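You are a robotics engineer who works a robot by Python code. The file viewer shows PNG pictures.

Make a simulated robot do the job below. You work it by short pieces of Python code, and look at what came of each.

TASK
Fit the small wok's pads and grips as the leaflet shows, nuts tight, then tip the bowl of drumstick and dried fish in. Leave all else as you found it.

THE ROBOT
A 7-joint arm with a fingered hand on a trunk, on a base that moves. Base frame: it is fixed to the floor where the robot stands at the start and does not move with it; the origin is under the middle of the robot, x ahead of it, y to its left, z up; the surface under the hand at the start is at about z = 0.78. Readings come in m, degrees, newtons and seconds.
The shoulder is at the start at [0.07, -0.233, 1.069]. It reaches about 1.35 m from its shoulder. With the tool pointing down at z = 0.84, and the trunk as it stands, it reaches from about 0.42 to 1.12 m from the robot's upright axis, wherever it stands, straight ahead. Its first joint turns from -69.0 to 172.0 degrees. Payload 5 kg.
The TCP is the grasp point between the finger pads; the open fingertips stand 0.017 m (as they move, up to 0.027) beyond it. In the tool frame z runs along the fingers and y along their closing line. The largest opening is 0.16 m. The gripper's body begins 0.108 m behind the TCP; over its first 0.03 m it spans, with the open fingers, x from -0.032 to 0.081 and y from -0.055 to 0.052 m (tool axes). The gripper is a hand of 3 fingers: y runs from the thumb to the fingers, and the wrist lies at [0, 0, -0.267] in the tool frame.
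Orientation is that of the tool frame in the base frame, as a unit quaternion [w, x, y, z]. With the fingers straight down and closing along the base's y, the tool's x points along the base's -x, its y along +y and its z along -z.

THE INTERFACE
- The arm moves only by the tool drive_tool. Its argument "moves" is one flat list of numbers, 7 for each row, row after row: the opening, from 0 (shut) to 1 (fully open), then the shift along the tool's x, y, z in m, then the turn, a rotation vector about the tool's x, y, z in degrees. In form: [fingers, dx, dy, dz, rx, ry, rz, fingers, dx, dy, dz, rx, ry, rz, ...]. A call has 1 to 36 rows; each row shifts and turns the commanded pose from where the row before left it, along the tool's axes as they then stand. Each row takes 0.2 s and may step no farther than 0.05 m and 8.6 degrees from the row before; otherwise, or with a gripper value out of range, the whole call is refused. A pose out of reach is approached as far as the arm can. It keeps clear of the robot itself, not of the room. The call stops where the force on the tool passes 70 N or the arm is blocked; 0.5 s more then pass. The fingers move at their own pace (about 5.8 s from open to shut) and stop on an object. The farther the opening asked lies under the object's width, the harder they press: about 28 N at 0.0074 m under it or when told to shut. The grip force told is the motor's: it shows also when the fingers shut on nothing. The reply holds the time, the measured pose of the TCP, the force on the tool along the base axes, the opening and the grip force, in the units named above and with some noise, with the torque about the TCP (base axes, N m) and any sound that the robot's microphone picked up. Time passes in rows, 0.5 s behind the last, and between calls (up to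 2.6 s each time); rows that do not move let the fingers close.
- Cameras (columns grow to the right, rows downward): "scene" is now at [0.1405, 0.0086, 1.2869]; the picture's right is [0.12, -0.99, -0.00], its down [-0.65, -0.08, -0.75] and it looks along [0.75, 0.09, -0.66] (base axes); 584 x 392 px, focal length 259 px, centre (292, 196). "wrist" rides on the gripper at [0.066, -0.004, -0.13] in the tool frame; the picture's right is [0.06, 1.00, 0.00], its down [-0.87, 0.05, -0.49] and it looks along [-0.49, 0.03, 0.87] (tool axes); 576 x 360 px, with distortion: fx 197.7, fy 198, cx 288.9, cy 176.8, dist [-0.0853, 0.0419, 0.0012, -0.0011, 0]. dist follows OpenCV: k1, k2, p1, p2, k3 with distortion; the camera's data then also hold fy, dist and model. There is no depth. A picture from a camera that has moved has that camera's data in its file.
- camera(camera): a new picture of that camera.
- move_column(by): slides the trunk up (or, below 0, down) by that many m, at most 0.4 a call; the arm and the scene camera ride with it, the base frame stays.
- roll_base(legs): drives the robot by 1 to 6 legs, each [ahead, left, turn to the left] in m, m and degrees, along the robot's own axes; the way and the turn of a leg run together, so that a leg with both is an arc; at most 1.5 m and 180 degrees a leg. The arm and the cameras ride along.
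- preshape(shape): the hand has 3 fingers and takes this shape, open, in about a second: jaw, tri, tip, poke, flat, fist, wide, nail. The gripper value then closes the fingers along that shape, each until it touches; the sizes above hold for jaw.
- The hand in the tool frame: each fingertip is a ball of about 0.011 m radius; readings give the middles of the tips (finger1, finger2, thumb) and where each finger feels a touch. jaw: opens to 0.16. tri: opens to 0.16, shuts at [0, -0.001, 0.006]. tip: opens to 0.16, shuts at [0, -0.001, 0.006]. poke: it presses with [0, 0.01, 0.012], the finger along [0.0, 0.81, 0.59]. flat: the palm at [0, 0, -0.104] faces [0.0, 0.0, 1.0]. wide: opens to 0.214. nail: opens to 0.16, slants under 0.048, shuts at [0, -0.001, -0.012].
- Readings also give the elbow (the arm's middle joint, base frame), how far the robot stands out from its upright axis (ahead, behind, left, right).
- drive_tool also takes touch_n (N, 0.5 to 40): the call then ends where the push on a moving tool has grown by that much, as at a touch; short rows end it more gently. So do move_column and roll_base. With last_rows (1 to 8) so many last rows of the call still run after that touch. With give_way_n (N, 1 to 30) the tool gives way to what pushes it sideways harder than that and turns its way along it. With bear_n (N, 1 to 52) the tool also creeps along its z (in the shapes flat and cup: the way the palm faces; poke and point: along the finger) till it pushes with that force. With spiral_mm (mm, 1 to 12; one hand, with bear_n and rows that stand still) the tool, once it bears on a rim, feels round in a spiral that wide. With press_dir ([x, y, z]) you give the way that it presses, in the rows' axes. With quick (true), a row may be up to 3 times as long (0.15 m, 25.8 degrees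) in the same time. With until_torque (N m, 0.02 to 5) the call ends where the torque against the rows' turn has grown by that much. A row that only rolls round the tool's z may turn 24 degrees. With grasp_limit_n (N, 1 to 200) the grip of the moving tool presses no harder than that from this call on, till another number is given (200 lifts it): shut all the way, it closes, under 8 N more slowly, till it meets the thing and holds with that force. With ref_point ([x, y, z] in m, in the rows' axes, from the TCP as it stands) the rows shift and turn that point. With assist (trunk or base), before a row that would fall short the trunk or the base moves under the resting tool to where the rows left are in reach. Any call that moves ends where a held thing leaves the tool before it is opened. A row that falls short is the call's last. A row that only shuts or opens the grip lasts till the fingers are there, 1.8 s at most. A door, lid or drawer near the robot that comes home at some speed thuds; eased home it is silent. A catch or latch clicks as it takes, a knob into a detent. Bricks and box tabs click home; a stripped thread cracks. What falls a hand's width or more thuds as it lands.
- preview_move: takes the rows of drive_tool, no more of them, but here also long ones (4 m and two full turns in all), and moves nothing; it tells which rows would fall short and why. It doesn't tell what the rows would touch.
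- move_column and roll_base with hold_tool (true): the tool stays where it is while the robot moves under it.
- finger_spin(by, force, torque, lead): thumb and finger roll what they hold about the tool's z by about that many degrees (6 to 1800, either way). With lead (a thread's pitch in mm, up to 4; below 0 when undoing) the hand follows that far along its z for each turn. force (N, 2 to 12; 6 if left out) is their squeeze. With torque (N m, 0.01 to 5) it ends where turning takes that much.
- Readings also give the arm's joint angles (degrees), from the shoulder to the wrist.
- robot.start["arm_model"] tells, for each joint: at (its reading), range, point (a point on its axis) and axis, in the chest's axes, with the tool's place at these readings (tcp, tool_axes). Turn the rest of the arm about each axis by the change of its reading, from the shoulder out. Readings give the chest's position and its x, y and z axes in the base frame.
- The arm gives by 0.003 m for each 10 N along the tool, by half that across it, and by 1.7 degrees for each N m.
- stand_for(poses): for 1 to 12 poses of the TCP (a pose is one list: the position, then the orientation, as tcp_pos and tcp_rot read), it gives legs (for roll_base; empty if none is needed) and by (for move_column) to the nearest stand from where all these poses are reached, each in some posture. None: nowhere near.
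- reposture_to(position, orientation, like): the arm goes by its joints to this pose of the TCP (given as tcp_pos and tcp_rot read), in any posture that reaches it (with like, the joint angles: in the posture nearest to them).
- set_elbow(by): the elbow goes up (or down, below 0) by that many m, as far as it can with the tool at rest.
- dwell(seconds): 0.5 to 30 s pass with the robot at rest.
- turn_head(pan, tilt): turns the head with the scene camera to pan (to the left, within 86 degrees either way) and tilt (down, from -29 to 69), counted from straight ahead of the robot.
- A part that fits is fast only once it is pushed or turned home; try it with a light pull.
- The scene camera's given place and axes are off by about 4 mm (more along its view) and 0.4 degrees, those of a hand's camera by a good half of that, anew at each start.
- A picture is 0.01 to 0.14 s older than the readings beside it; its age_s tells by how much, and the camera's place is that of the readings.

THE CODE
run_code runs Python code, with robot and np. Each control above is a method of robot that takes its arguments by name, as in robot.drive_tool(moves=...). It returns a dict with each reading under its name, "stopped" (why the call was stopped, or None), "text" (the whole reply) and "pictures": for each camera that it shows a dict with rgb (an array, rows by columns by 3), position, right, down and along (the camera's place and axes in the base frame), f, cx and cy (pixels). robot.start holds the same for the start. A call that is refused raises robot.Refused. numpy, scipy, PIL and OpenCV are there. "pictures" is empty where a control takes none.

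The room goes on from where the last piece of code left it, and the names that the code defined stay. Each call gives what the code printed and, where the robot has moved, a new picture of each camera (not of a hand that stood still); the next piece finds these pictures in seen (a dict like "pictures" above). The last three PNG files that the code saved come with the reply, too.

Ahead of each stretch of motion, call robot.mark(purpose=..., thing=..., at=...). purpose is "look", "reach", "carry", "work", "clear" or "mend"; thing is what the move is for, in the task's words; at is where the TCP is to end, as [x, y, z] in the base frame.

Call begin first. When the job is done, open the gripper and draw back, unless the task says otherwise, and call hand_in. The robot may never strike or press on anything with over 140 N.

Request:
begin()

```text
The code runs in /workdir/runs/start0.
t: 0.0
tcp_pos: [0.6666, 0.1908, 1.0074]
tcp_rot: [-0.001, -0.001, 1.0, 0.0]
force: [0.2, 0.6, 0.1]
wrist_torque: [0.03, 0.0, 0.0]
width: 0.1599
gripper_force: 0.0
shape: jaw
fingertips: [[0.0153, 0.0887, 0.0069], [-0.0153, 0.0902, 0.007], [0.0006, -0.092, 0.0046]]
joint angles: [123.4, 3.2, -97.2, 92.0, -83.7, 33.0, 88.5]
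elbow: [0.5422, -0.2276, 1.3729]
trunk travel left (down, up): [-0.459, 0.481]
robot x, y, heading: [-0.0002, 0.0014, -0.0]
stands out: [0.721, 0.28, 0.292, 0.316]
chest position: [0.004, -0.0011, 1.0689]
chest axes: [[1.0, 0.0, -0.0045], [0.0, 1.0, 0.0012], [0.0045, -0.0012, 1.0]]
head pan, tilt: [6.8, 41.0]
at 0 s; pictures: scene, wrist
```

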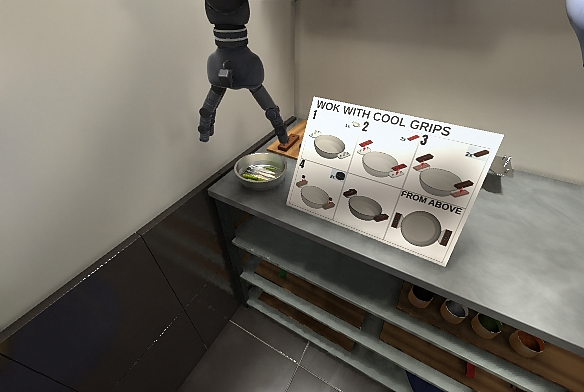

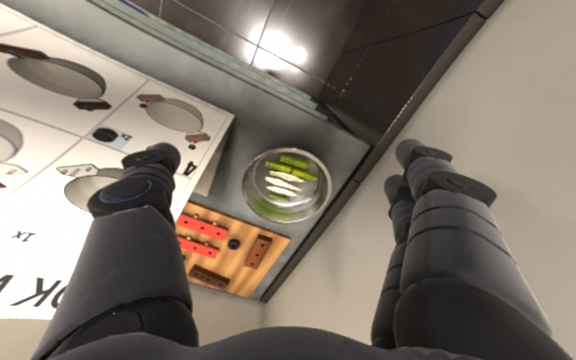

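```python
from PIL import Image
import cv2
print(robot.start.keys())
print(robot.start['arm_model'])
p=robot.start['pictures']
for k in p:
    print(k,{a:b for a,b in p[k].items() if a!='rgb'})
def save(img,name,box=None,s=3):
    im=Image.fromarray(np.asarray(img).astype(np.uint8))
    if box: im=im.crop(box)
    im=im.resize((int(im.width*s),int(im.height*s)),Image.LANCZOS)
    im.save(name)
save(p['scene']['rgb'],'a.png',(270,80,520,280),5)
save(p['wrist']['rgb'],'b.png',None,2.5)
```

```text
dict_keys(['stopped', 'text', 't', 'tcp_pos', 'tcp_rot', 'force', 'wrist_torque', 'width', 'gripper_force', 'shape', 'fingertips', 'joint angles', 'elbow', 'trunk travel left (down, up)', 'robot x, y, heading', 'stands out', 'chest position', 'chest axes', 'head pan, tilt', 'pictures', 'arm_model'])
{'at': [123.4, 3.21, -97.16, 91.99, -83.69, 32.96, 88.52], 'range': [[-66.0, 170.0], [-23.0, 147.0], [-147.0, 147.0], [2.0, 144.0], [-84.0, 84.0], [-115.0, 115.0], [-172.0, 172.0]], 'point': [[0.0652, -0.144, 0.001], [0.0652, -0.232, 0.0011], [0.2052, -0.2413, 0.0944], [0.5362, -0.2257, 0.3092], [0.6043, 0.1943, 0.2903], [0.6561, 0.1928, 0.2117], [0.6566, 0.1927, 0.1567]], 'axis': [[0.0, -1.0, 0.0012], [0.5543, -0.001, -0.8323], [0.831, -0.0553, 0.5535], [-0.5442, 0.1254, 0.8296], [0.8345, -0.0208, 0.5506], [0.026, 0.9997, -0.0016], [0.0078, -0.0018, -1.0]], 'slides': [False, False, False, False, False, False, False], 'tcp': [0.6582, 0.1923, -0.0551], 'tool_axes': [[-1.0, 0.0002, -0.0078], [0.0002, 1.0, -0.0018], [0.0078, -0.0018, -1.0]]}
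scene {'position': array([0.1405, 0.0086, 1.2869]), 'right': array([ 0.1191, -0.9929, -0.0017]), 'down': array([-0.6543, -0.0772, -0.7523]), 'along': array([ 0.7468,  0.0907, -0.6588]), 'f': 259.3, 'cx': 292.0, 'cy': 196.0, 'age_s': 0.039}
wrist {'position': array([0.6015, 0.1872, 1.1374]), 'right': array([-6.180e-02,  9.981e-01, -8.000e-04]), 'down': array([0.8691, 0.0542, 0.4916]), 'along': array([ 0.4907,  0.0297, -0.8708]), 'f': 197.7, 'cx': 288.9, 'cy': 176.8, 'fy': 198.0, 'dist': array([-0.0853,  0.0419,  0.0012, -0.0011,  0.    ]), 'model': 'radial', 'age_s': 0.03}
at 0 s; pictures: a.png, b.png
```

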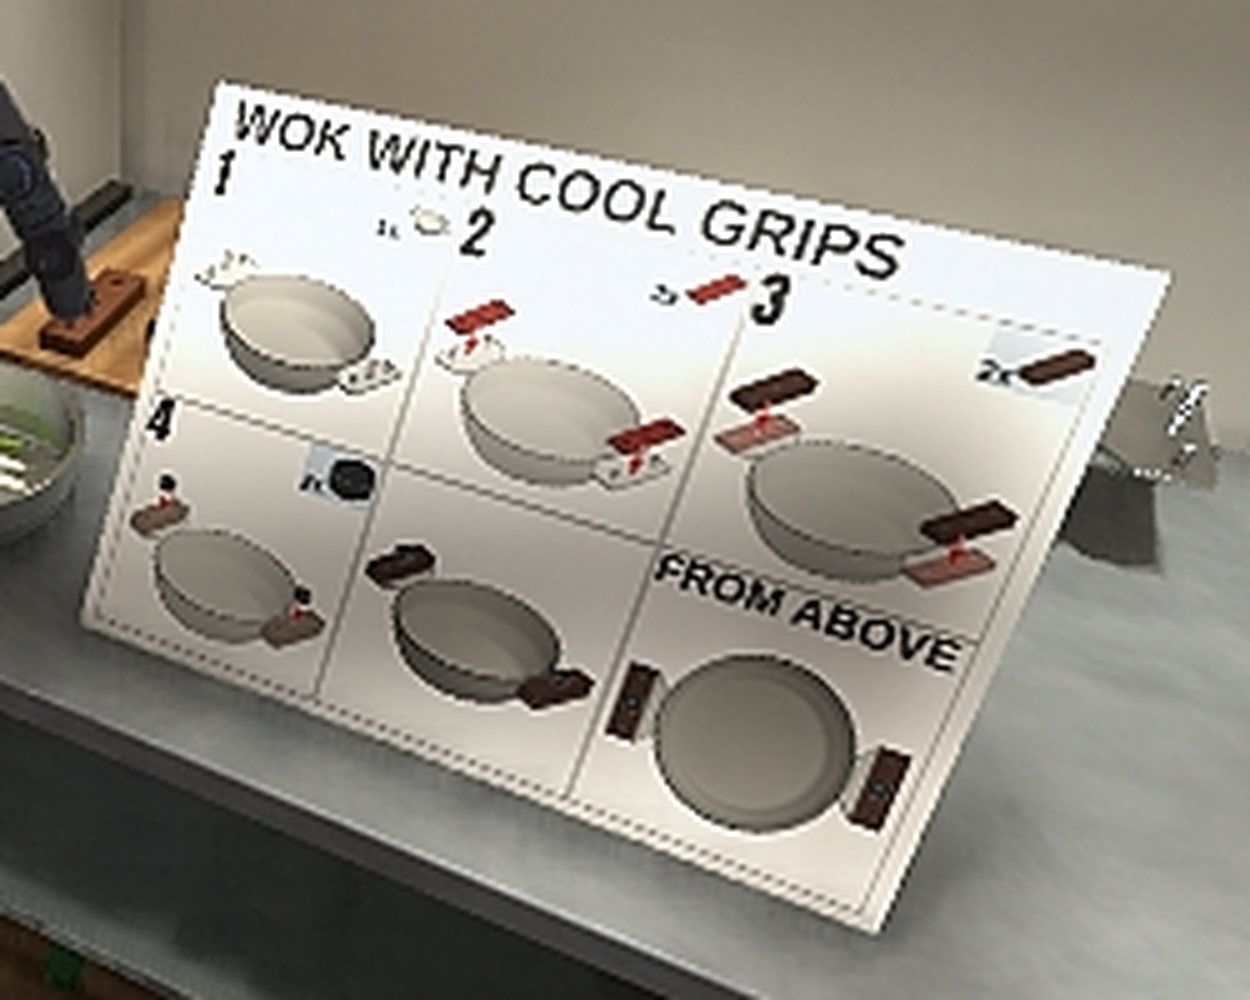

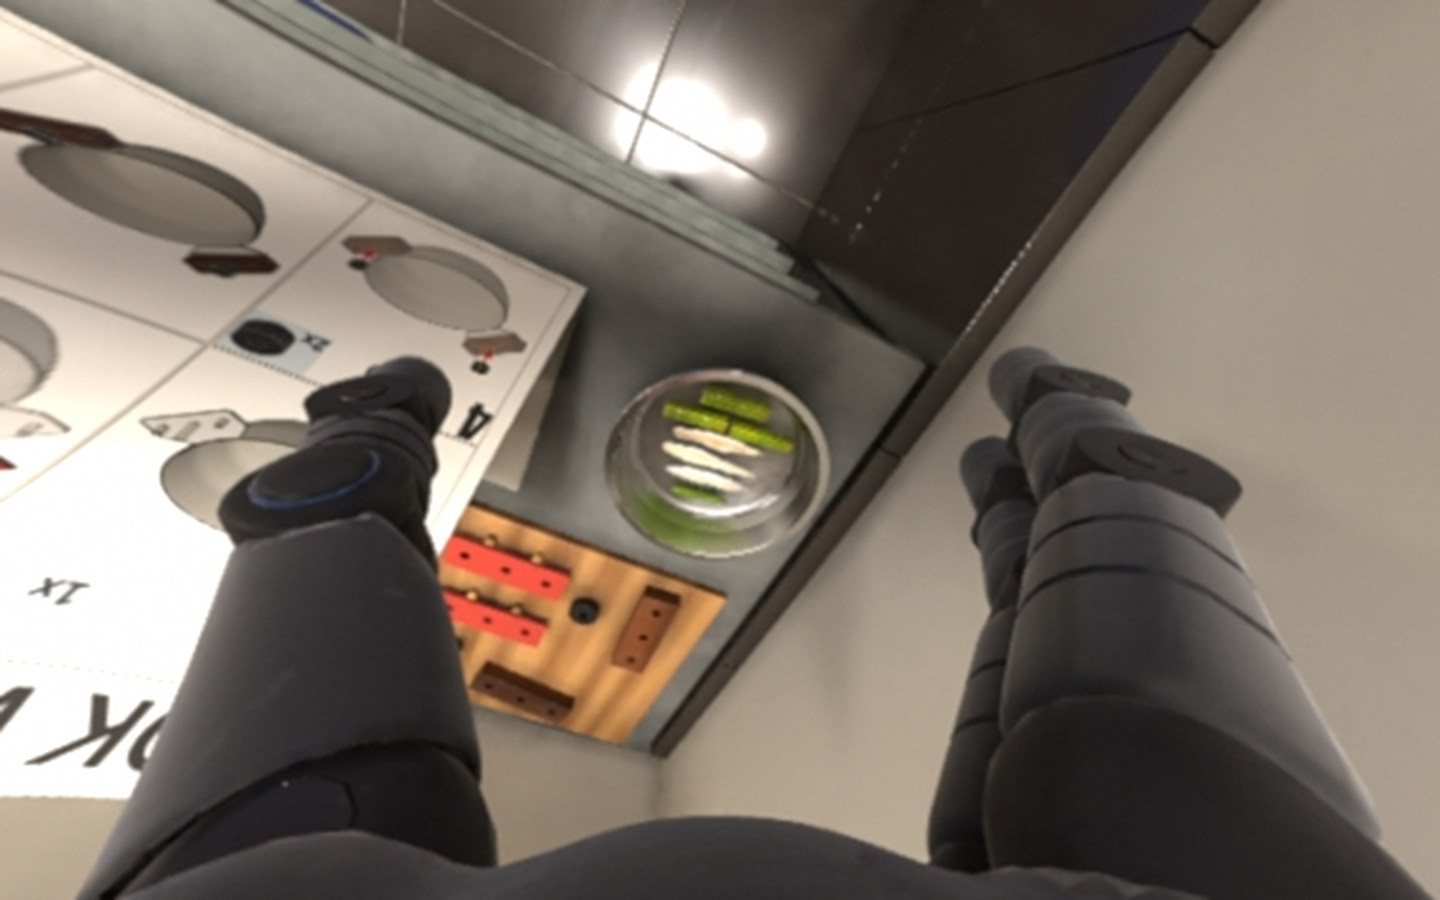

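```python
from scipy.spatial.transform import Rotation as R
def ray(c,u,v):
    if 'dist' in c:
        K=np.array([[c['f'],0,c['cx']],[0,c['fy'],c['cy']],[0,0,1]])
        x,y=cv2.undistortPointsIter(np.array([[[u,v]]],float),K,np.array(c['dist']),None,None,(cv2.TERM_CRITERIA_COUNT|cv2.TERM_CRITERIA_EPS,50,1e-9))[0,0]
    else:
        x=(u-c['cx'])/c['f'];y=(v-c['cy'])/c['f']
    d=np.array(c['along'])+x*np.array(c['right'])+y*np.array(c['down'])
    return d/np.linalg.norm(d)
def onz(c,u,v,z):
    d=ray(c,u,v);o=np.array(c['position']);return o+d*(z-o[2])/d[2]
def proj(c,P):
    P=np.atleast_2d(P)-np.array(c['position'])
    X=np.stack([P@c['right'],P@c['down'],P@c['along']],1)
    if 'dist' in c:
        K=np.array([[c['f'],0,c['cx']],[0,c['fy'],c['cy']],[0,0,1]])
        return cv2.projectPoints(X,np.zeros(3),np.zeros(3),K,np.array(c['dist']))[0][:,0]
    return np.stack([c['cx']+c['f']*X[:,0]/X[:,2],c['cy']+c['f']*X[:,1]/X[:,2]],1)
def tri(obs):
    A=np.zeros((3,3));b=np.zeros(3)
    for c,u,v in obs:
        d=ray(c,u,v);M=np.eye(3)-np.outer(d,d);A+=M;b+=M@np.array(c['position'])
    P=np.linalg.solve(A,b)
    return P,[np.round(proj(c,P)[0]-[u,v],1) for c,u,v in obs]
np.set_printoptions(precision=4,suppress=True,linewidth=150)
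S0=p['scene'];W0=p['wrist']
print('corner',tri([(S0,208,190),(W0,370,146)]))
print('leaf BL',tri([(S0,286.5,205),(W0,234,115)]))
print('bowl',tri([(S0,260,167),(W0,287,185)]))
for n,uv in dict(edgeL=(208,190),edgeR=(584,345),lBL=(286.5,205),lBR=(445.5,266.5),back=(297,118),backR=(584,187),wok=(495,192)).items():
    print(n,onz(S0,*uv,0.78))
for n,uv in dict(b1=(290,239),b2=(250,297),corner=(262,301),pad=(202,227),nut=(234,244),grip=(258,252),grip2=(209,277)).items():
    print(n,onz(W0,*uv,0.79))
for uv in [(247,303),(230,320),(165,392),(380,385)]: print(onz(S0,*uv,0))
save(S0['rgb'],'a.png',None,2.5)
```

```text
corner (array([0.7304, 0.3525, 0.7652]), [array([-2. , -0.4]), array([-3.1,  0. ])])
leaf BL (array([0.6849, 0.091 , 0.7701]), [array([-0.,  0.]), array([-0.1,  0. ])])
bowl (array([0.8044, 0.1938, 0.8121]), [array([-0.7,  0.2]), array([-1.1,  0.5])])
edgeL [0.7127 0.3362 0.78  ]
edgeR [ 0.3747 -0.4885  0.78  ]
lBL [0.6746 0.0893 0.78  ]
lBR [ 0.5155 -0.2952  0.78  ]
back [1.2491 0.1197 0.78  ]
backR [ 0.8623 -0.8099  0.78  ]
wok [ 0.805  -0.5271  0.78  ]
b1 [0.9732 0.2127 0.79  ]
b2 [1.2449 0.1023 0.79  ]
corner [1.2659 0.1405 0.79  ]
pad [ 0.9484 -0.001   0.79  ]
nut [1.0011 0.0721 0.79  ]
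grip [1.0267 0.1326 0.79  ]
grip2 [ 1.1484 -0.0141  0.79  ]
[0.7463 0.3156 0.    ]
[0.6529 0.3767 0.    ]
[0.3439 0.5527 0.    ]
[ 0.4712 -0.3138  0.    ]
at 0 s; pictures: a.png
```

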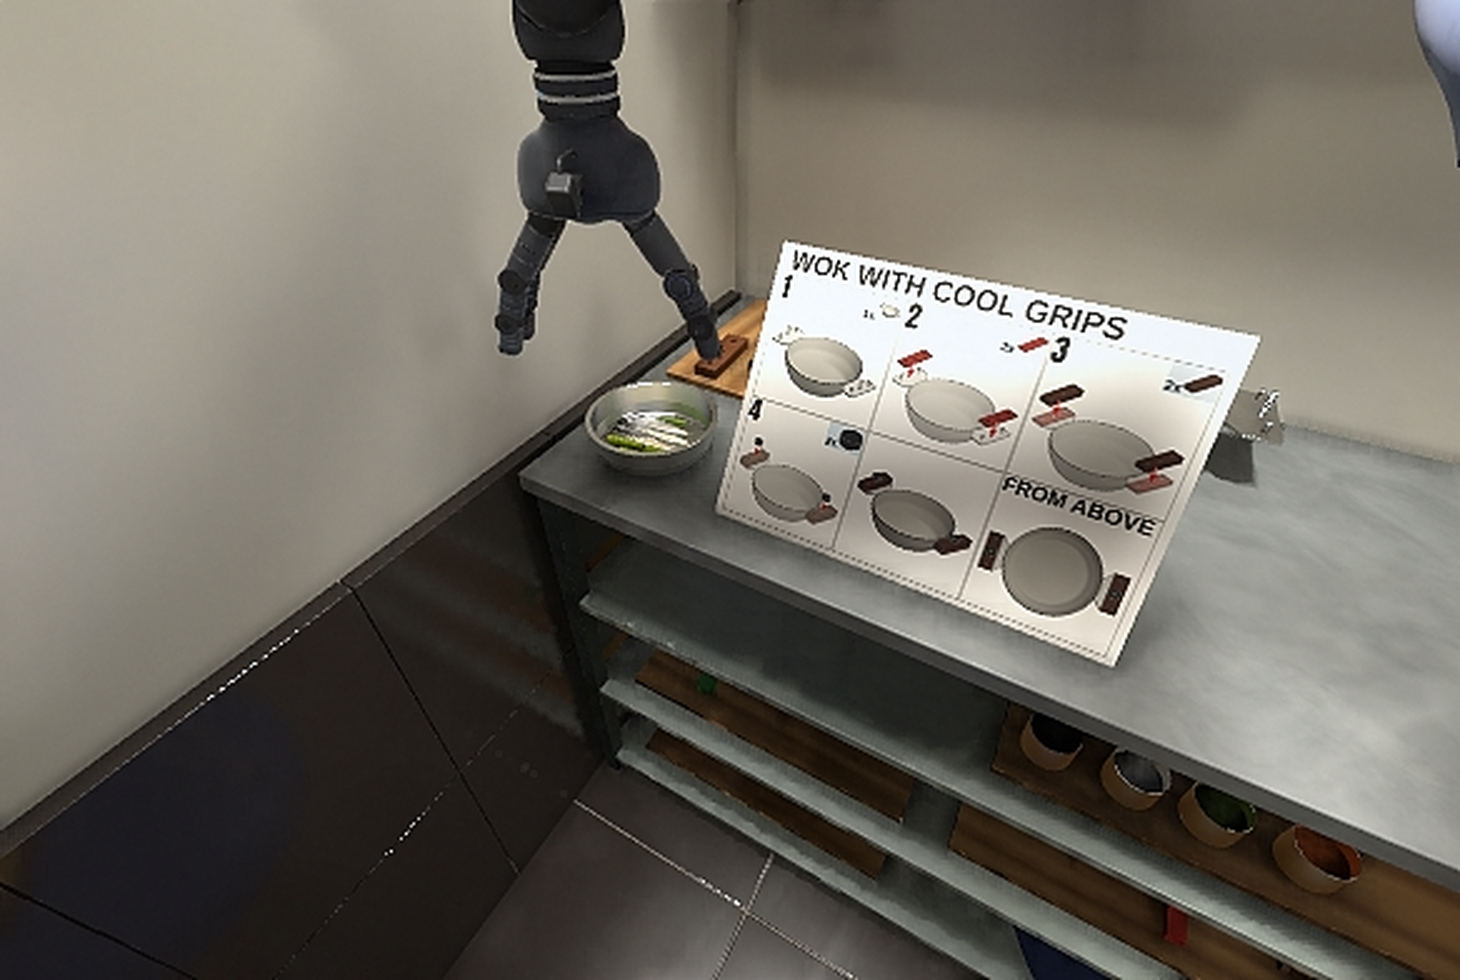

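```python
robot.mark(purpose="look",thing="room above the wok",at=[0.667,0.191,1.007])
r=robot.turn_head(pan=-15,tilt=15)
print(r['text'])
S1=r['pictures'].get('scene')
if S1: save(S1['rgb'],'a.png',None,2.5)
```

```text
t: 1.3
tcp_pos: [0.6665, 0.1908, 1.0074]
tcp_rot: [-0.001, -0.001, 1.0, 0.001]
force: [0.6, -0.1, 1.0]
wrist_torque: [-0.02, 0.0, 0.01]
width: 0.1599
gripper_force: 0.1
shape: jaw
fingertips: [[0.0153, 0.0887, 0.0069], [-0.0153, 0.0902, 0.007], [0.0006, -0.092, 0.0046]]
joint angles: [123.4, 3.2, -97.1, 92.0, -83.7, 33.0, 88.5]
elbow: [0.5438, -0.2295, 1.3763]
trunk travel left (down, up): [-0.459, 0.481]
robot x, y, heading: [-0.0002, 0.0014, -0.0]
stands out: [0.721, 0.28, 0.292, 0.316]
chest position: [0.004, -0.0012, 1.0689]
chest axes: [[1.0, 0.0, -0.0045], [0.0, 1.0, 0.0012], [0.0045, -0.0012, 1.0]]
head pan, tilt: [-15.0, 15.1]
at 1 s; pictures: scene, wrist
```

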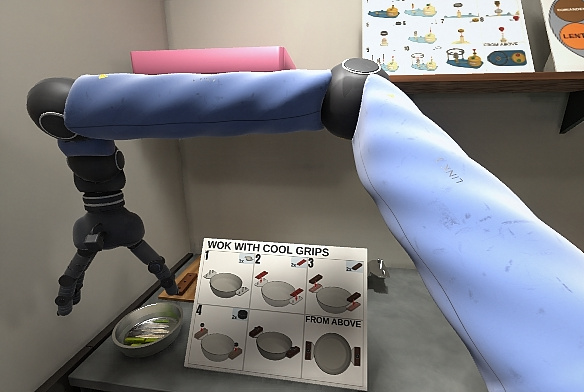

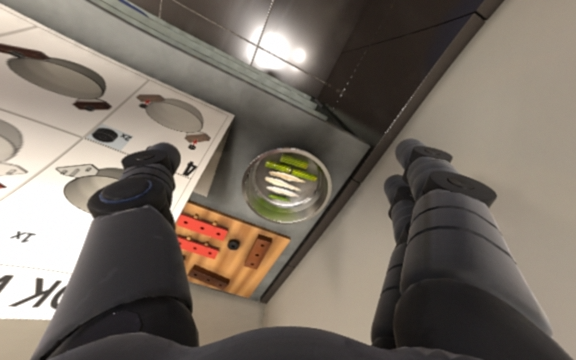

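```python
S1=seen['scene']
save(S1['rgb'],'a.png',None,2.5)
save(S1['rgb'],'b.png',(170,225,400,392),6)
th=np.radians(-22.3)
U=np.array([np.cos(th),np.sin(th),0]);V=np.array([-np.sin(th),np.cos(th),0]);Z=np.array([0,0,1.])
C=np.stack([U,V,Z])
def onu(c,u,v,uu):
    d=ray(c,u,v);o=np.array(c['position']);return o+d*(uu-o@U)/(d@U)
for uu in (0.8,0.9,1.0,1.12):
    print(uu,[C@onu(S1,*x,uu) for x in [(560,73),(560,80),(560,91),(562,133),(400,77),(400,83)]])
print('leaf TL',C@tri([(S0,313.6,96.2),(W0,50,320)])[0])
for uu in (0.62,0.66,0.7,0.74):
    print(uu,[C@onu(S0,*x,uu) for x in [(313.6,96.2),(504,134.5)]])
print(C@onz(S0,286.5,205,0.77),C@onz(S0,445.5,266.5,0.77))
```

```text
0.8 [array([ 0.8   , -0.4463,  1.4322]), array([ 0.8   , -0.4496,  1.4187]), array([ 0.8   , -0.4549,  1.3971]), array([ 0.8   , -0.4798,  1.311 ]), array([ 0.8   , -0.1274,  1.4312]), array([ 0.8   , -0.1287,  1.4188])]
0.9 [array([ 0.9   , -0.5194,  1.4481]), array([ 0.9   , -0.5232,  1.4325]), array([ 0.9   , -0.5293,  1.4077]), array([ 0.9   , -0.5581,  1.3084]), array([ 0.9   , -0.1518,  1.4469]), array([ 0.9   , -0.1533,  1.4326])]
1.0 [array([ 1.    , -0.5926,  1.464 ]), array([ 1.    , -0.5969,  1.4464]), array([ 1.    , -0.6038,  1.4182]), array([ 1.    , -0.6364,  1.3058]), array([ 1.    , -0.1761,  1.4627]), array([ 1.    , -0.1778,  1.4465])]
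1.12 [array([ 1.12  , -0.6803,  1.4831]), array([ 1.12  , -0.6853,  1.463 ]), array([ 1.12  , -0.6931,  1.4309]), array([ 1.12  , -0.7303,  1.3026]), array([ 1.12  , -0.2053,  1.4816]), array([ 1.12  , -0.2073,  1.4631])]
leaf TL [0.6946 0.319  1.0629]
0.62 [array([0.62  , 0.2855, 1.0886]), array([ 0.62  , -0.0509,  1.0874])]
0.66 [array([0.66  , 0.3036, 1.0725]), array([ 0.66  , -0.06  ,  1.0712])]
0.7 [array([0.7   , 0.3218, 1.0564]), array([ 0.7   , -0.0691,  1.0551])]
0.74 [array([0.74  , 0.34  , 1.0403]), array([ 0.74  , -0.0782,  1.0389])]
[0.5993 0.3441 0.77  ] [ 0.5981 -0.0803  0.77  ]
at 1 s; pictures: a.png, b.png
```

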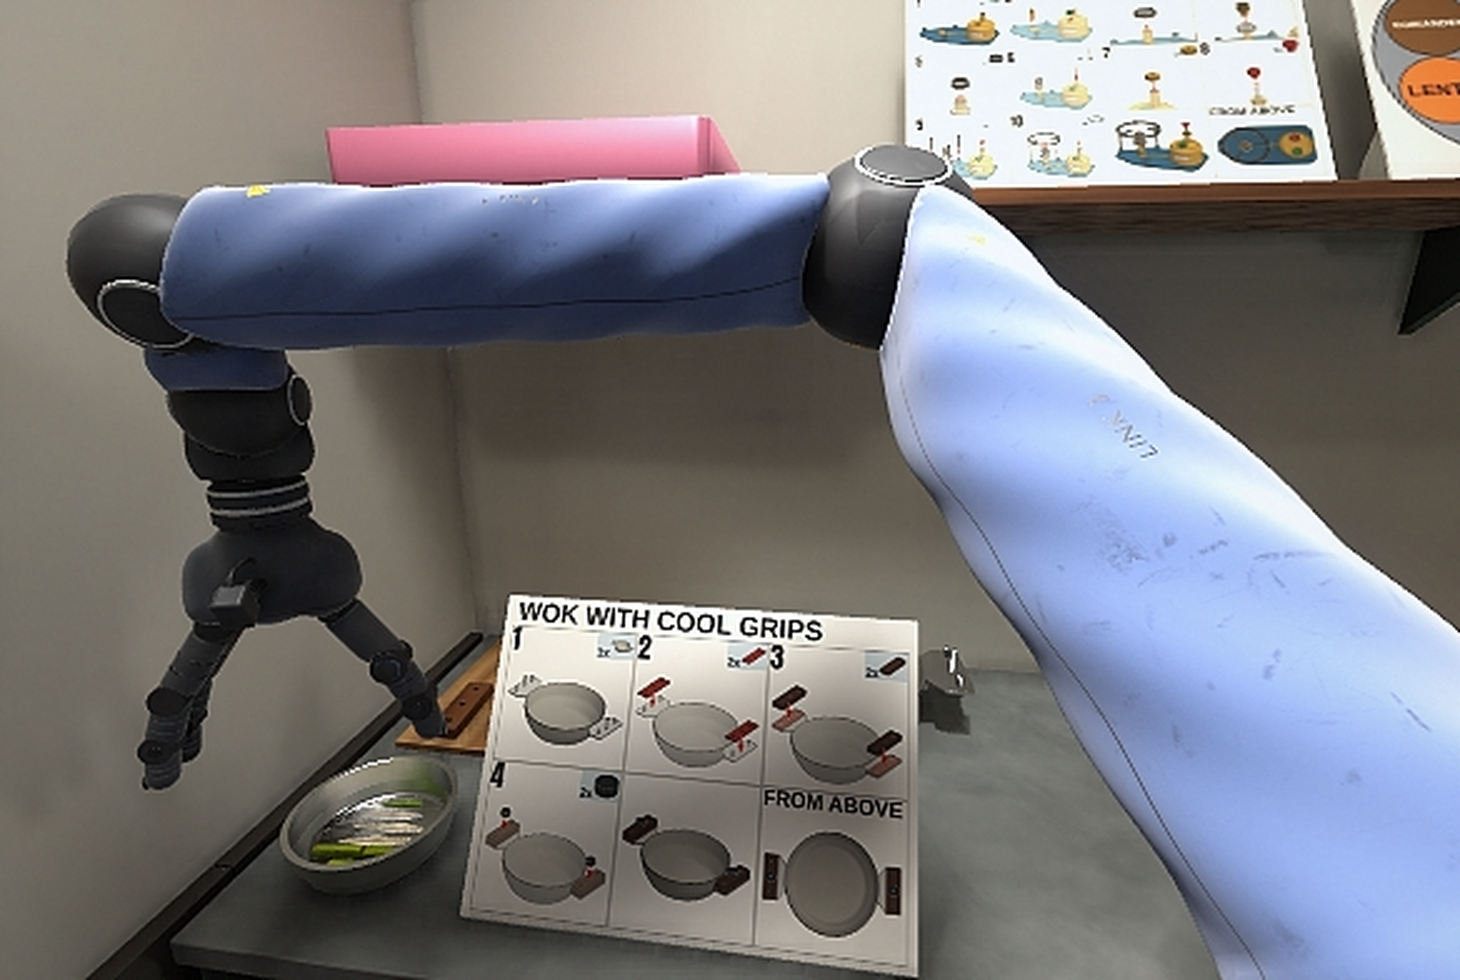

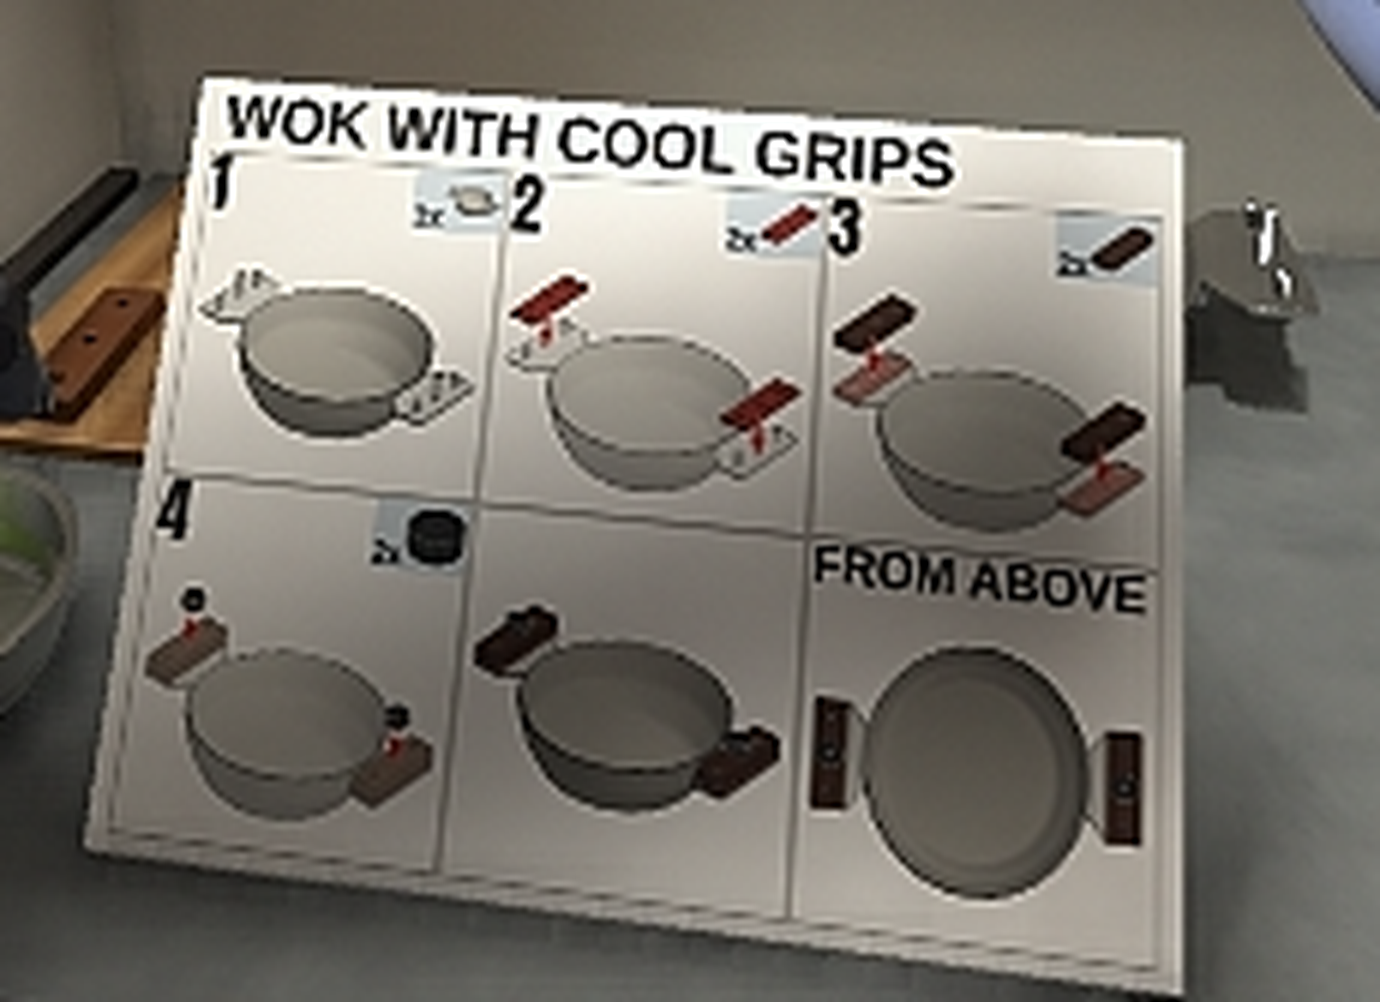

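```python
AM=robot.start['arm_model']
def fk(q):
    pts=np.array(AM['point']+[AM['tcp']],float);ax=np.array(AM['axis'],float);T=np.array(AM['tool_axes'],float)
    for i in range(7):
        Rr=R.from_rotvec(ax[i]/np.linalg.norm(ax[i])*np.radians(q[i]-AM['at'][i])).as_matrix()
        pts[i+1:]=(pts[i+1:]-pts[i])@Rr.T+pts[i];ax[i+1:]=ax[i+1:]@Rr.T;T=T@Rr.T
    return pts,ax,T.T
def Rq(q): return R.from_quat([q[1],q[2],q[3],q[0]]).as_matrix()
def qR(M):
    q=R.from_matrix(M).as_quat();return [q[3],q[0],q[1],q[2]]
def Rz(a): return R.from_euler('z',a,degrees=True).as_matrix()
D0=np.diag([-1.,1,-1])
def down(yaw): # yaw in counter frame
    return Rz(np.degrees(th)+yaw)@D0
def B(u,v,z): return C.T@np.array([u,v,z],float)
lo,hi=np.array(AM['range']).T
def ik(P,M,q0,cp,cR,n=60):
    q=np.array(q0,float);Pc=cR.T@(P-cp);Mc=cR.T@M
    for _ in range(n):
        pts,ax,T=fk(q)
        e=np.r_[Pc-pts[7],0.3*R.from_matrix(Mc@T.T).as_rotvec()]
        if np.linalg.norm(e)<1e-4:break
        J=np.array([np.r_[np.cross(ax[i],pts[7]-pts[i]),0.3*ax[i]] for i in range(7)]).T
        for k in range(2):
            dq=J.T@np.linalg.solve(J@J.T+1e-4*np.eye(6),e)
            bad=((q<=lo+1e-6)&(dq<0))|((q>=hi-1e-6)&(dq>0))
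            if not bad.any():break
            J[:,bad]=0
        q=np.clip(q+np.clip(np.degrees(dq),-8,8),lo,hi)
    return q,np.linalg.norm(e),(fk(q)[0]@cR.T+cp)
q0=r['joint angles']
for bu,bv,hd,dz in [(0.17,0.22,0,0.3),(0.15,0.2,10,0.3),(0.17,0.22,0,0.2)]:
    print('stand',bu,bv,hd,dz)
    cR=Rz(np.degrees(th)+hd);cp=B(bu,bv,1.069+dz);q=q0
    for tgt in [(0.7,0.47,1.05),(0.9,0.45,0.95),(0.88,0.36,0.80),(1.06,0.42,0.80),(0.9,0.51,0.8),(0.95,0.1,0.87),(0.95,-0.15,0.87),(0.67,0.48,0.82)]:
        q,e,pts=ik(B(*tgt),down(0),q,cp,cR)
        print(tgt,np.round(q),round(e,4),'elb',np.round(C@pts[3],2),'w5',np.round(C@pts[4],2))
print(robot.preview_move(moves=[1,-0.1,0,0,0,0,0])['text'])
print(robot.stand_for(poses=[list(B(*t))+qR(down(0)) for t in [(1.06,0.42,0.8),(0.9,0.51,0.8),(0.95,-0.15,0.87)]])['text'])
```

```text
stand 0.17 0.22 0 0.3
(0.7, 0.47, 1.05) [ 106.   -4. -101.  107.  -74.   12.  111.] 0.0 elb [0.77 0.06 1.52] w5 [0.68 0.46 1.41]
(0.9, 0.45, 0.95) [ 101.   -4. -114.   83.  -66.   14.   88.] 0.0 elb [0.78 0.07 1.46] w5 [0.88 0.45 1.31]
(0.88, 0.36, 0.8) [  93.    2. -122.   88.  -58.    4.   86.] 0.0 elb [0.8  0.   1.38] w5 [0.87 0.36 1.16]
(1.06, 0.42, 0.8) [  90.  -13. -131.   49.  -57.   25.   70.] 0.0 elb [0.77 0.15 1.34] w5 [1.02 0.43 1.15]
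(0.9, 0.51, 0.8) [  90.  -13. -120.   69.  -61.   11.   85.] 0.0001 elb [0.77 0.15 1.35] w5 [0.88 0.51 1.16]
(0.95, 0.1, 0.87) [ 104.   22. -131.   96.  -53.    9.   72.] 0.0 elb [ 0.76 -0.2   1.47] w5 [0.94 0.1  1.23]
(0.95, -0.15, 0.87) [ 110.   38. -144.   96.  -48.   12.   55.] 0.0 elb [ 0.67 -0.34  1.5 ] w5 [ 0.93 -0.14  1.23]
(0.67, 0.48, 0.82) [  83.   -6. -107.  100.  -75.  -10.  107.] 0.0 elb [0.78 0.09 1.29] w5 [0.69 0.48 1.18]
stand 0.15 0.2 10 0.3
(0.7, 0.47, 1.05) [ 106.    5. -103.  109.  -74.   11.  114.] 0.0 elb [0.79 0.06 1.52] w5 [0.68 0.46 1.41]
(0.9, 0.45, 0.95) [ 101.    6. -115.   85.  -67.   13.   90.] 0.0 elb [0.8  0.06 1.46] w5 [0.88 0.45 1.31]
(0.88, 0.36, 0.8) [  92.   12. -121.   90.  -59.    3.   88.] 0.0 elb [ 0.82 -0.    1.38] w5 [0.88 0.36 1.16]
(1.06, 0.42, 0.8) [  90.   -2. -129.   53.  -58.   22.   72.] 0.0 elb [0.8  0.13 1.35] w5 [1.03 0.43 1.15]
(0.9, 0.51, 0.8) [  90.   -3. -119.   71.  -62.    9.   87.] 0.0 elb [0.79 0.14 1.35] w5 [0.89 0.51 1.16]
(0.95, 0.1, 0.87) [ 104.   33. -132.   98.  -55.    7.   74.] 0.0 elb [ 0.77 -0.21  1.47] w5 [0.94 0.1  1.23]
(0.95, -0.15, 0.87) [ 113.   50. -146.   99.  -50.    9.   55.] 0.0 elb [ 0.68 -0.36  1.49] w5 [ 0.94 -0.14  1.23]
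(0.67, 0.48, 0.82) [  83.    2. -106.  102.  -75.  -10.  109.] 0.0 elb [0.8  0.09 1.3 ] w5 [0.69 0.49 1.18]
stand 0.17 0.22 0 0.2
(0.7, 0.47, 1.05) [111.  -2. -94. 107. -78.  19. 110.] 0.0 elb [0.76 0.05 1.47] w5 [0.67 0.46 1.41]
(0.9, 0.45, 0.95) [ 106.   -3. -108.   84.  -73.   18.   87.] 0.0 elb [0.78 0.05 1.41] w5 [0.87 0.45 1.31]
(0.88, 0.36, 0.8) [  98.    5. -115.   92.  -65.    7.   88.] 0.0 elb [ 0.79 -0.02  1.33] w5 [0.87 0.36 1.16]
(1.06, 0.42, 0.8) [  96.  -11. -125.   55.  -63.   25.   70.] 0.0 elb [0.78 0.12 1.31] w5 [1.02 0.43 1.15]
(0.9, 0.51, 0.8) [  96.  -11. -114.   74.  -67.   13.   86.] 0.0 elb [0.78 0.13 1.31] w5 [0.88 0.51 1.16]
(0.95, 0.1, 0.87) [ 108.   26. -123.   99.  -63.   12.   71.] 0.0 elb [ 0.74 -0.23  1.41] w5 [0.93 0.11 1.23]
(0.95, -0.15, 0.87) [ 115.   42. -136.   98.  -59.   14.   52.] 0.0 elb [ 0.64 -0.37  1.43] w5 [ 0.93 -0.14  1.23]
(0.67, 0.48, 0.82) [  88.   -5. -100.  105.  -81.   -4.  110.] 0.0 elb [0.79 0.08 1.25] w5 [0.68 0.48 1.18]
every row is in reach
fingertips at the last pose, as now bent (base frame): [[0.751, 0.281, 1.001], [0.781, 0.281, 1.001], [0.766, 0.099, 1.003]]
legs: [[0.225, 0.075, 0.0]]
by: 0.0
at 1 s; pictures: scene, wrist
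```

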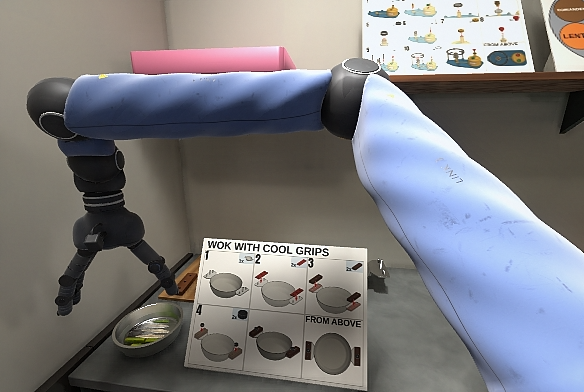

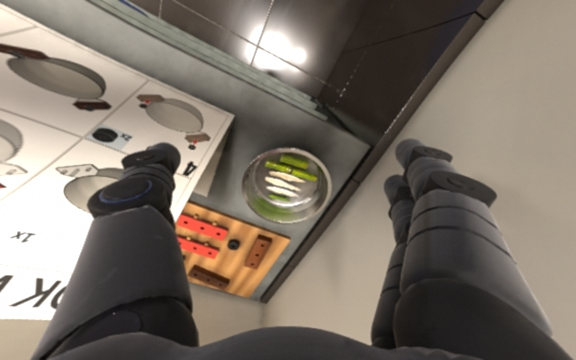

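```python
robot.mark(purpose="reach",thing="pads on the board behind the leaflet",at=[0.667,0.191,1.007])
r=robot.move_column(by=0.25,hold_tool=True)
print(r['text'])
S2=robot.camera(camera='scene')['pictures']['scene']
save(S2['rgb'],'a.png',None,2.5)
```

```text
t: 5.5
tcp_pos: [0.6667, 0.1899, 1.0064]
tcp_rot: [-0.002, -0.001, 1.0, 0.001]
force: [0.1, -0.1, 0.5]
wrist_torque: [-0.01, -0.02, 0.0]
width: 0.1599
gripper_force: 0.1
shape: jaw
fingertips: [[0.0153, 0.0887, 0.0069], [-0.0153, 0.0902, 0.007], [0.0006, -0.092, 0.0046]]
joint angles: [107.6, 2.6, -105.4, 98.5, -73.0, 15.1, 95.8]
elbow: [0.6103, -0.2216, 1.479]
trunk travel left (down, up): [-0.709, 0.231]
robot x, y, heading: [-0.0002, 0.0014, -0.0]
stands out: [0.717, 0.28, 0.292, 0.314]
chest position: [0.0066, -0.0006, 1.3178]
chest axes: [[1.0, 0.0, -0.0049], [0.0, 1.0, 0.0012], [0.0049, -0.0012, 1.0]]
head pan, tilt: [-15.0, 15.1]
at 5 s; pictures: scene, wrist, a.png
```

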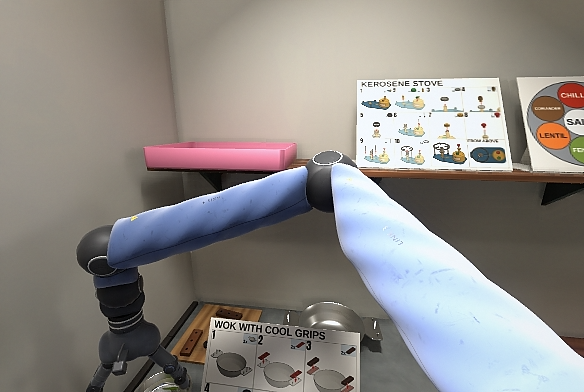

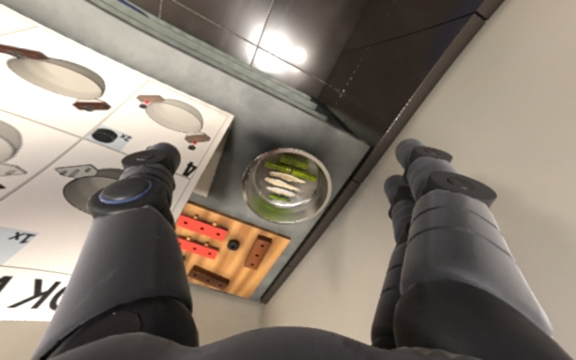

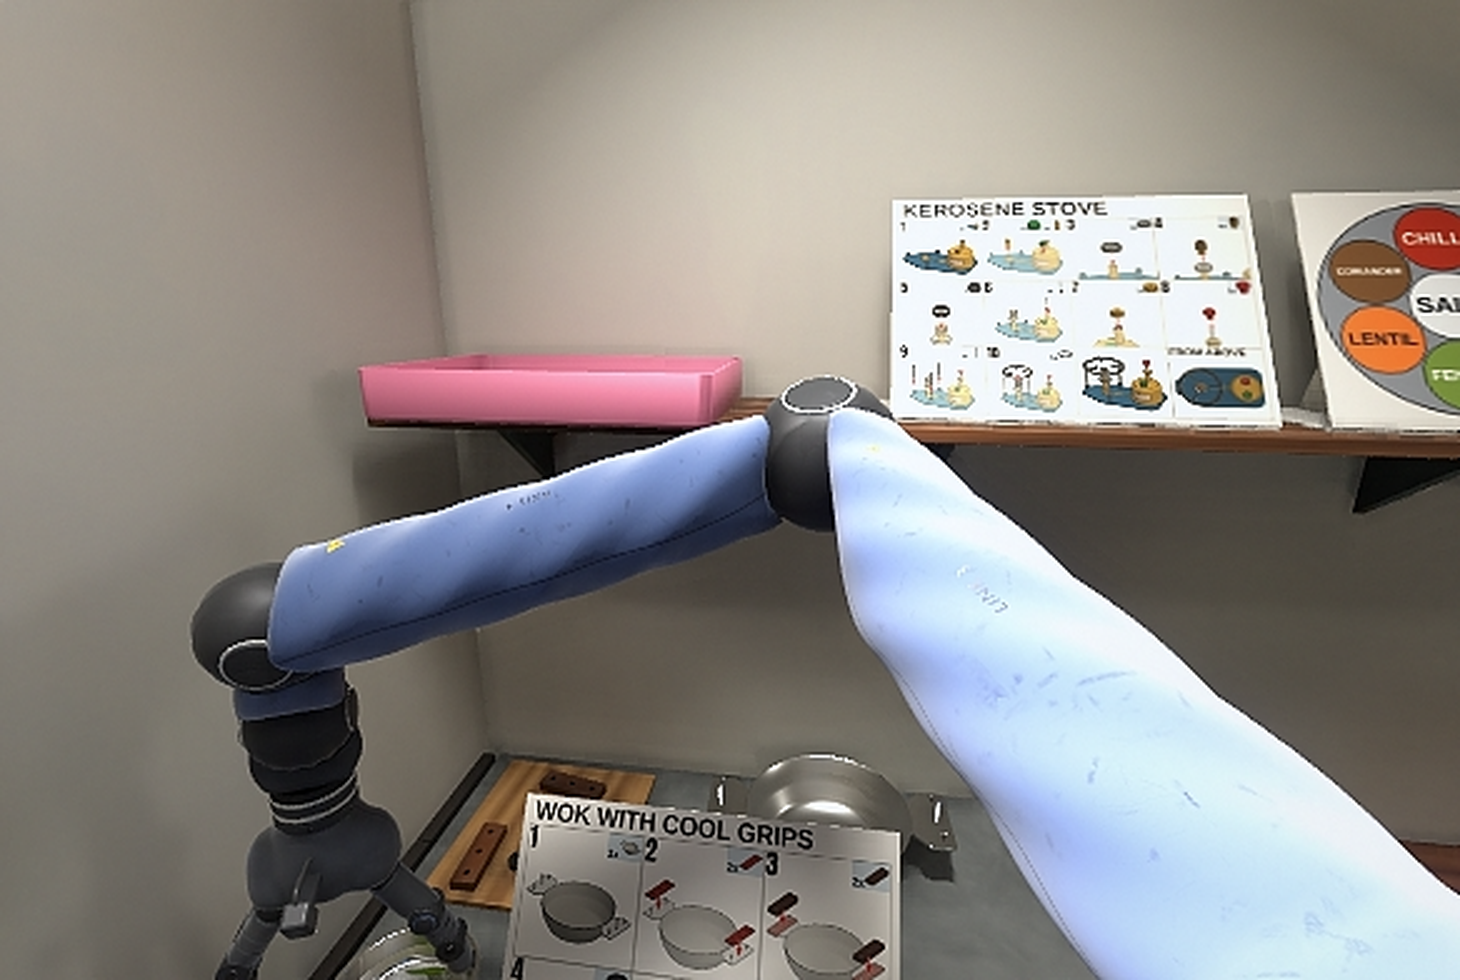

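```python
def t2(n,a,b,A=None,Bc=None,s=2.5):
    P,e=tri([(A or S1,(a[0]+.5)/s-.5,(a[1]+.5)/s-.5),(Bc or S2,(b[0]+.5)/s-.5,(b[1]+.5)/s-.5)]);print(n,C@P,e)
t2('tray TL',(327,128),(359,367))
t2('tray TR',(708,116),(711,375))
t2('card BR',(1337,181),(1281,426))
t2('bracket tip',(1401,334),(1354,512))
t2('leaf TL',(510,595),(527,794))
t2('leaf TR',(917,620),(900,832))
t2('grip',(478,688),(495,827))
t2('stud R',(951,652),(938,803))
t2('backcorner',(478,634),(492,755))
for x in [(500,433),(548,478),(553,433),(955,447),(945,465)]:
    print([C@onu(S2,x[0]/2.5,x[1]/2.5,uu) for uu in (0.92,1.12)])
print(C@onz(S2,723/2.5,795/2.5,0.85),C@onz(S2,938/2.5,820/2.5,0.85))
save(S2['rgb'],'a.png',(160,280,400,392),6)
```

```text
tray TL [0.8446 0.551  1.516 ] [array([-0.6, -0.1]), array([ 0.5, -0. ])]
tray TR [0.8395 0.1424 1.5121] [array([ 0.2, -0. ]), array([-0.1,  0. ])]
card BR [ 0.9277 -0.4807  1.4558] [array([-0.4,  0. ]), array([0.4, 0. ])]
bracket tip [ 1.1416 -0.7412  1.3011] [array([-0.2, -0. ]), array([0.2, 0. ])]
leaf TL [0.7418 0.344  1.041 ] [array([-0.4,  0.1]), array([ 0.4, -0.1])]
leaf TR [ 0.7384 -0.0747  1.0406] [array([0., 0.]), array([-0.,  0.])]
grip [0.9399 0.5096 0.7931] [array([ 0.3, -0. ]), array([-0.2,  0.1])]
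stud R [ 0.9851 -0.1694  0.8752] [array([0.3, 0.1]), array([-0.3, -0.1])]
backcorner [1.1151 0.6039 0.7832] [array([ 0.1, -0. ]), array([-0.1,  0. ])]
[array([0.92  , 0.4266, 1.4275]), array([1.12  , 0.5287, 1.3889])]
[array([0.92  , 0.3671, 1.3702]), array([1.12  , 0.4539, 1.3168])]
[array([0.92  , 0.356 , 1.4291]), array([1.12  , 0.4398, 1.391 ])]
[array([ 0.92  , -0.1343,  1.424 ]), array([ 1.12  , -0.1774,  1.3845])]
[array([ 0.92  , -0.1248,  1.4021]), array([ 1.12  , -0.1655,  1.357 ])]
[0.9884 0.1507 0.85  ] [ 0.9779 -0.1725  0.85  ]
at 5 s; pictures: a.png
```

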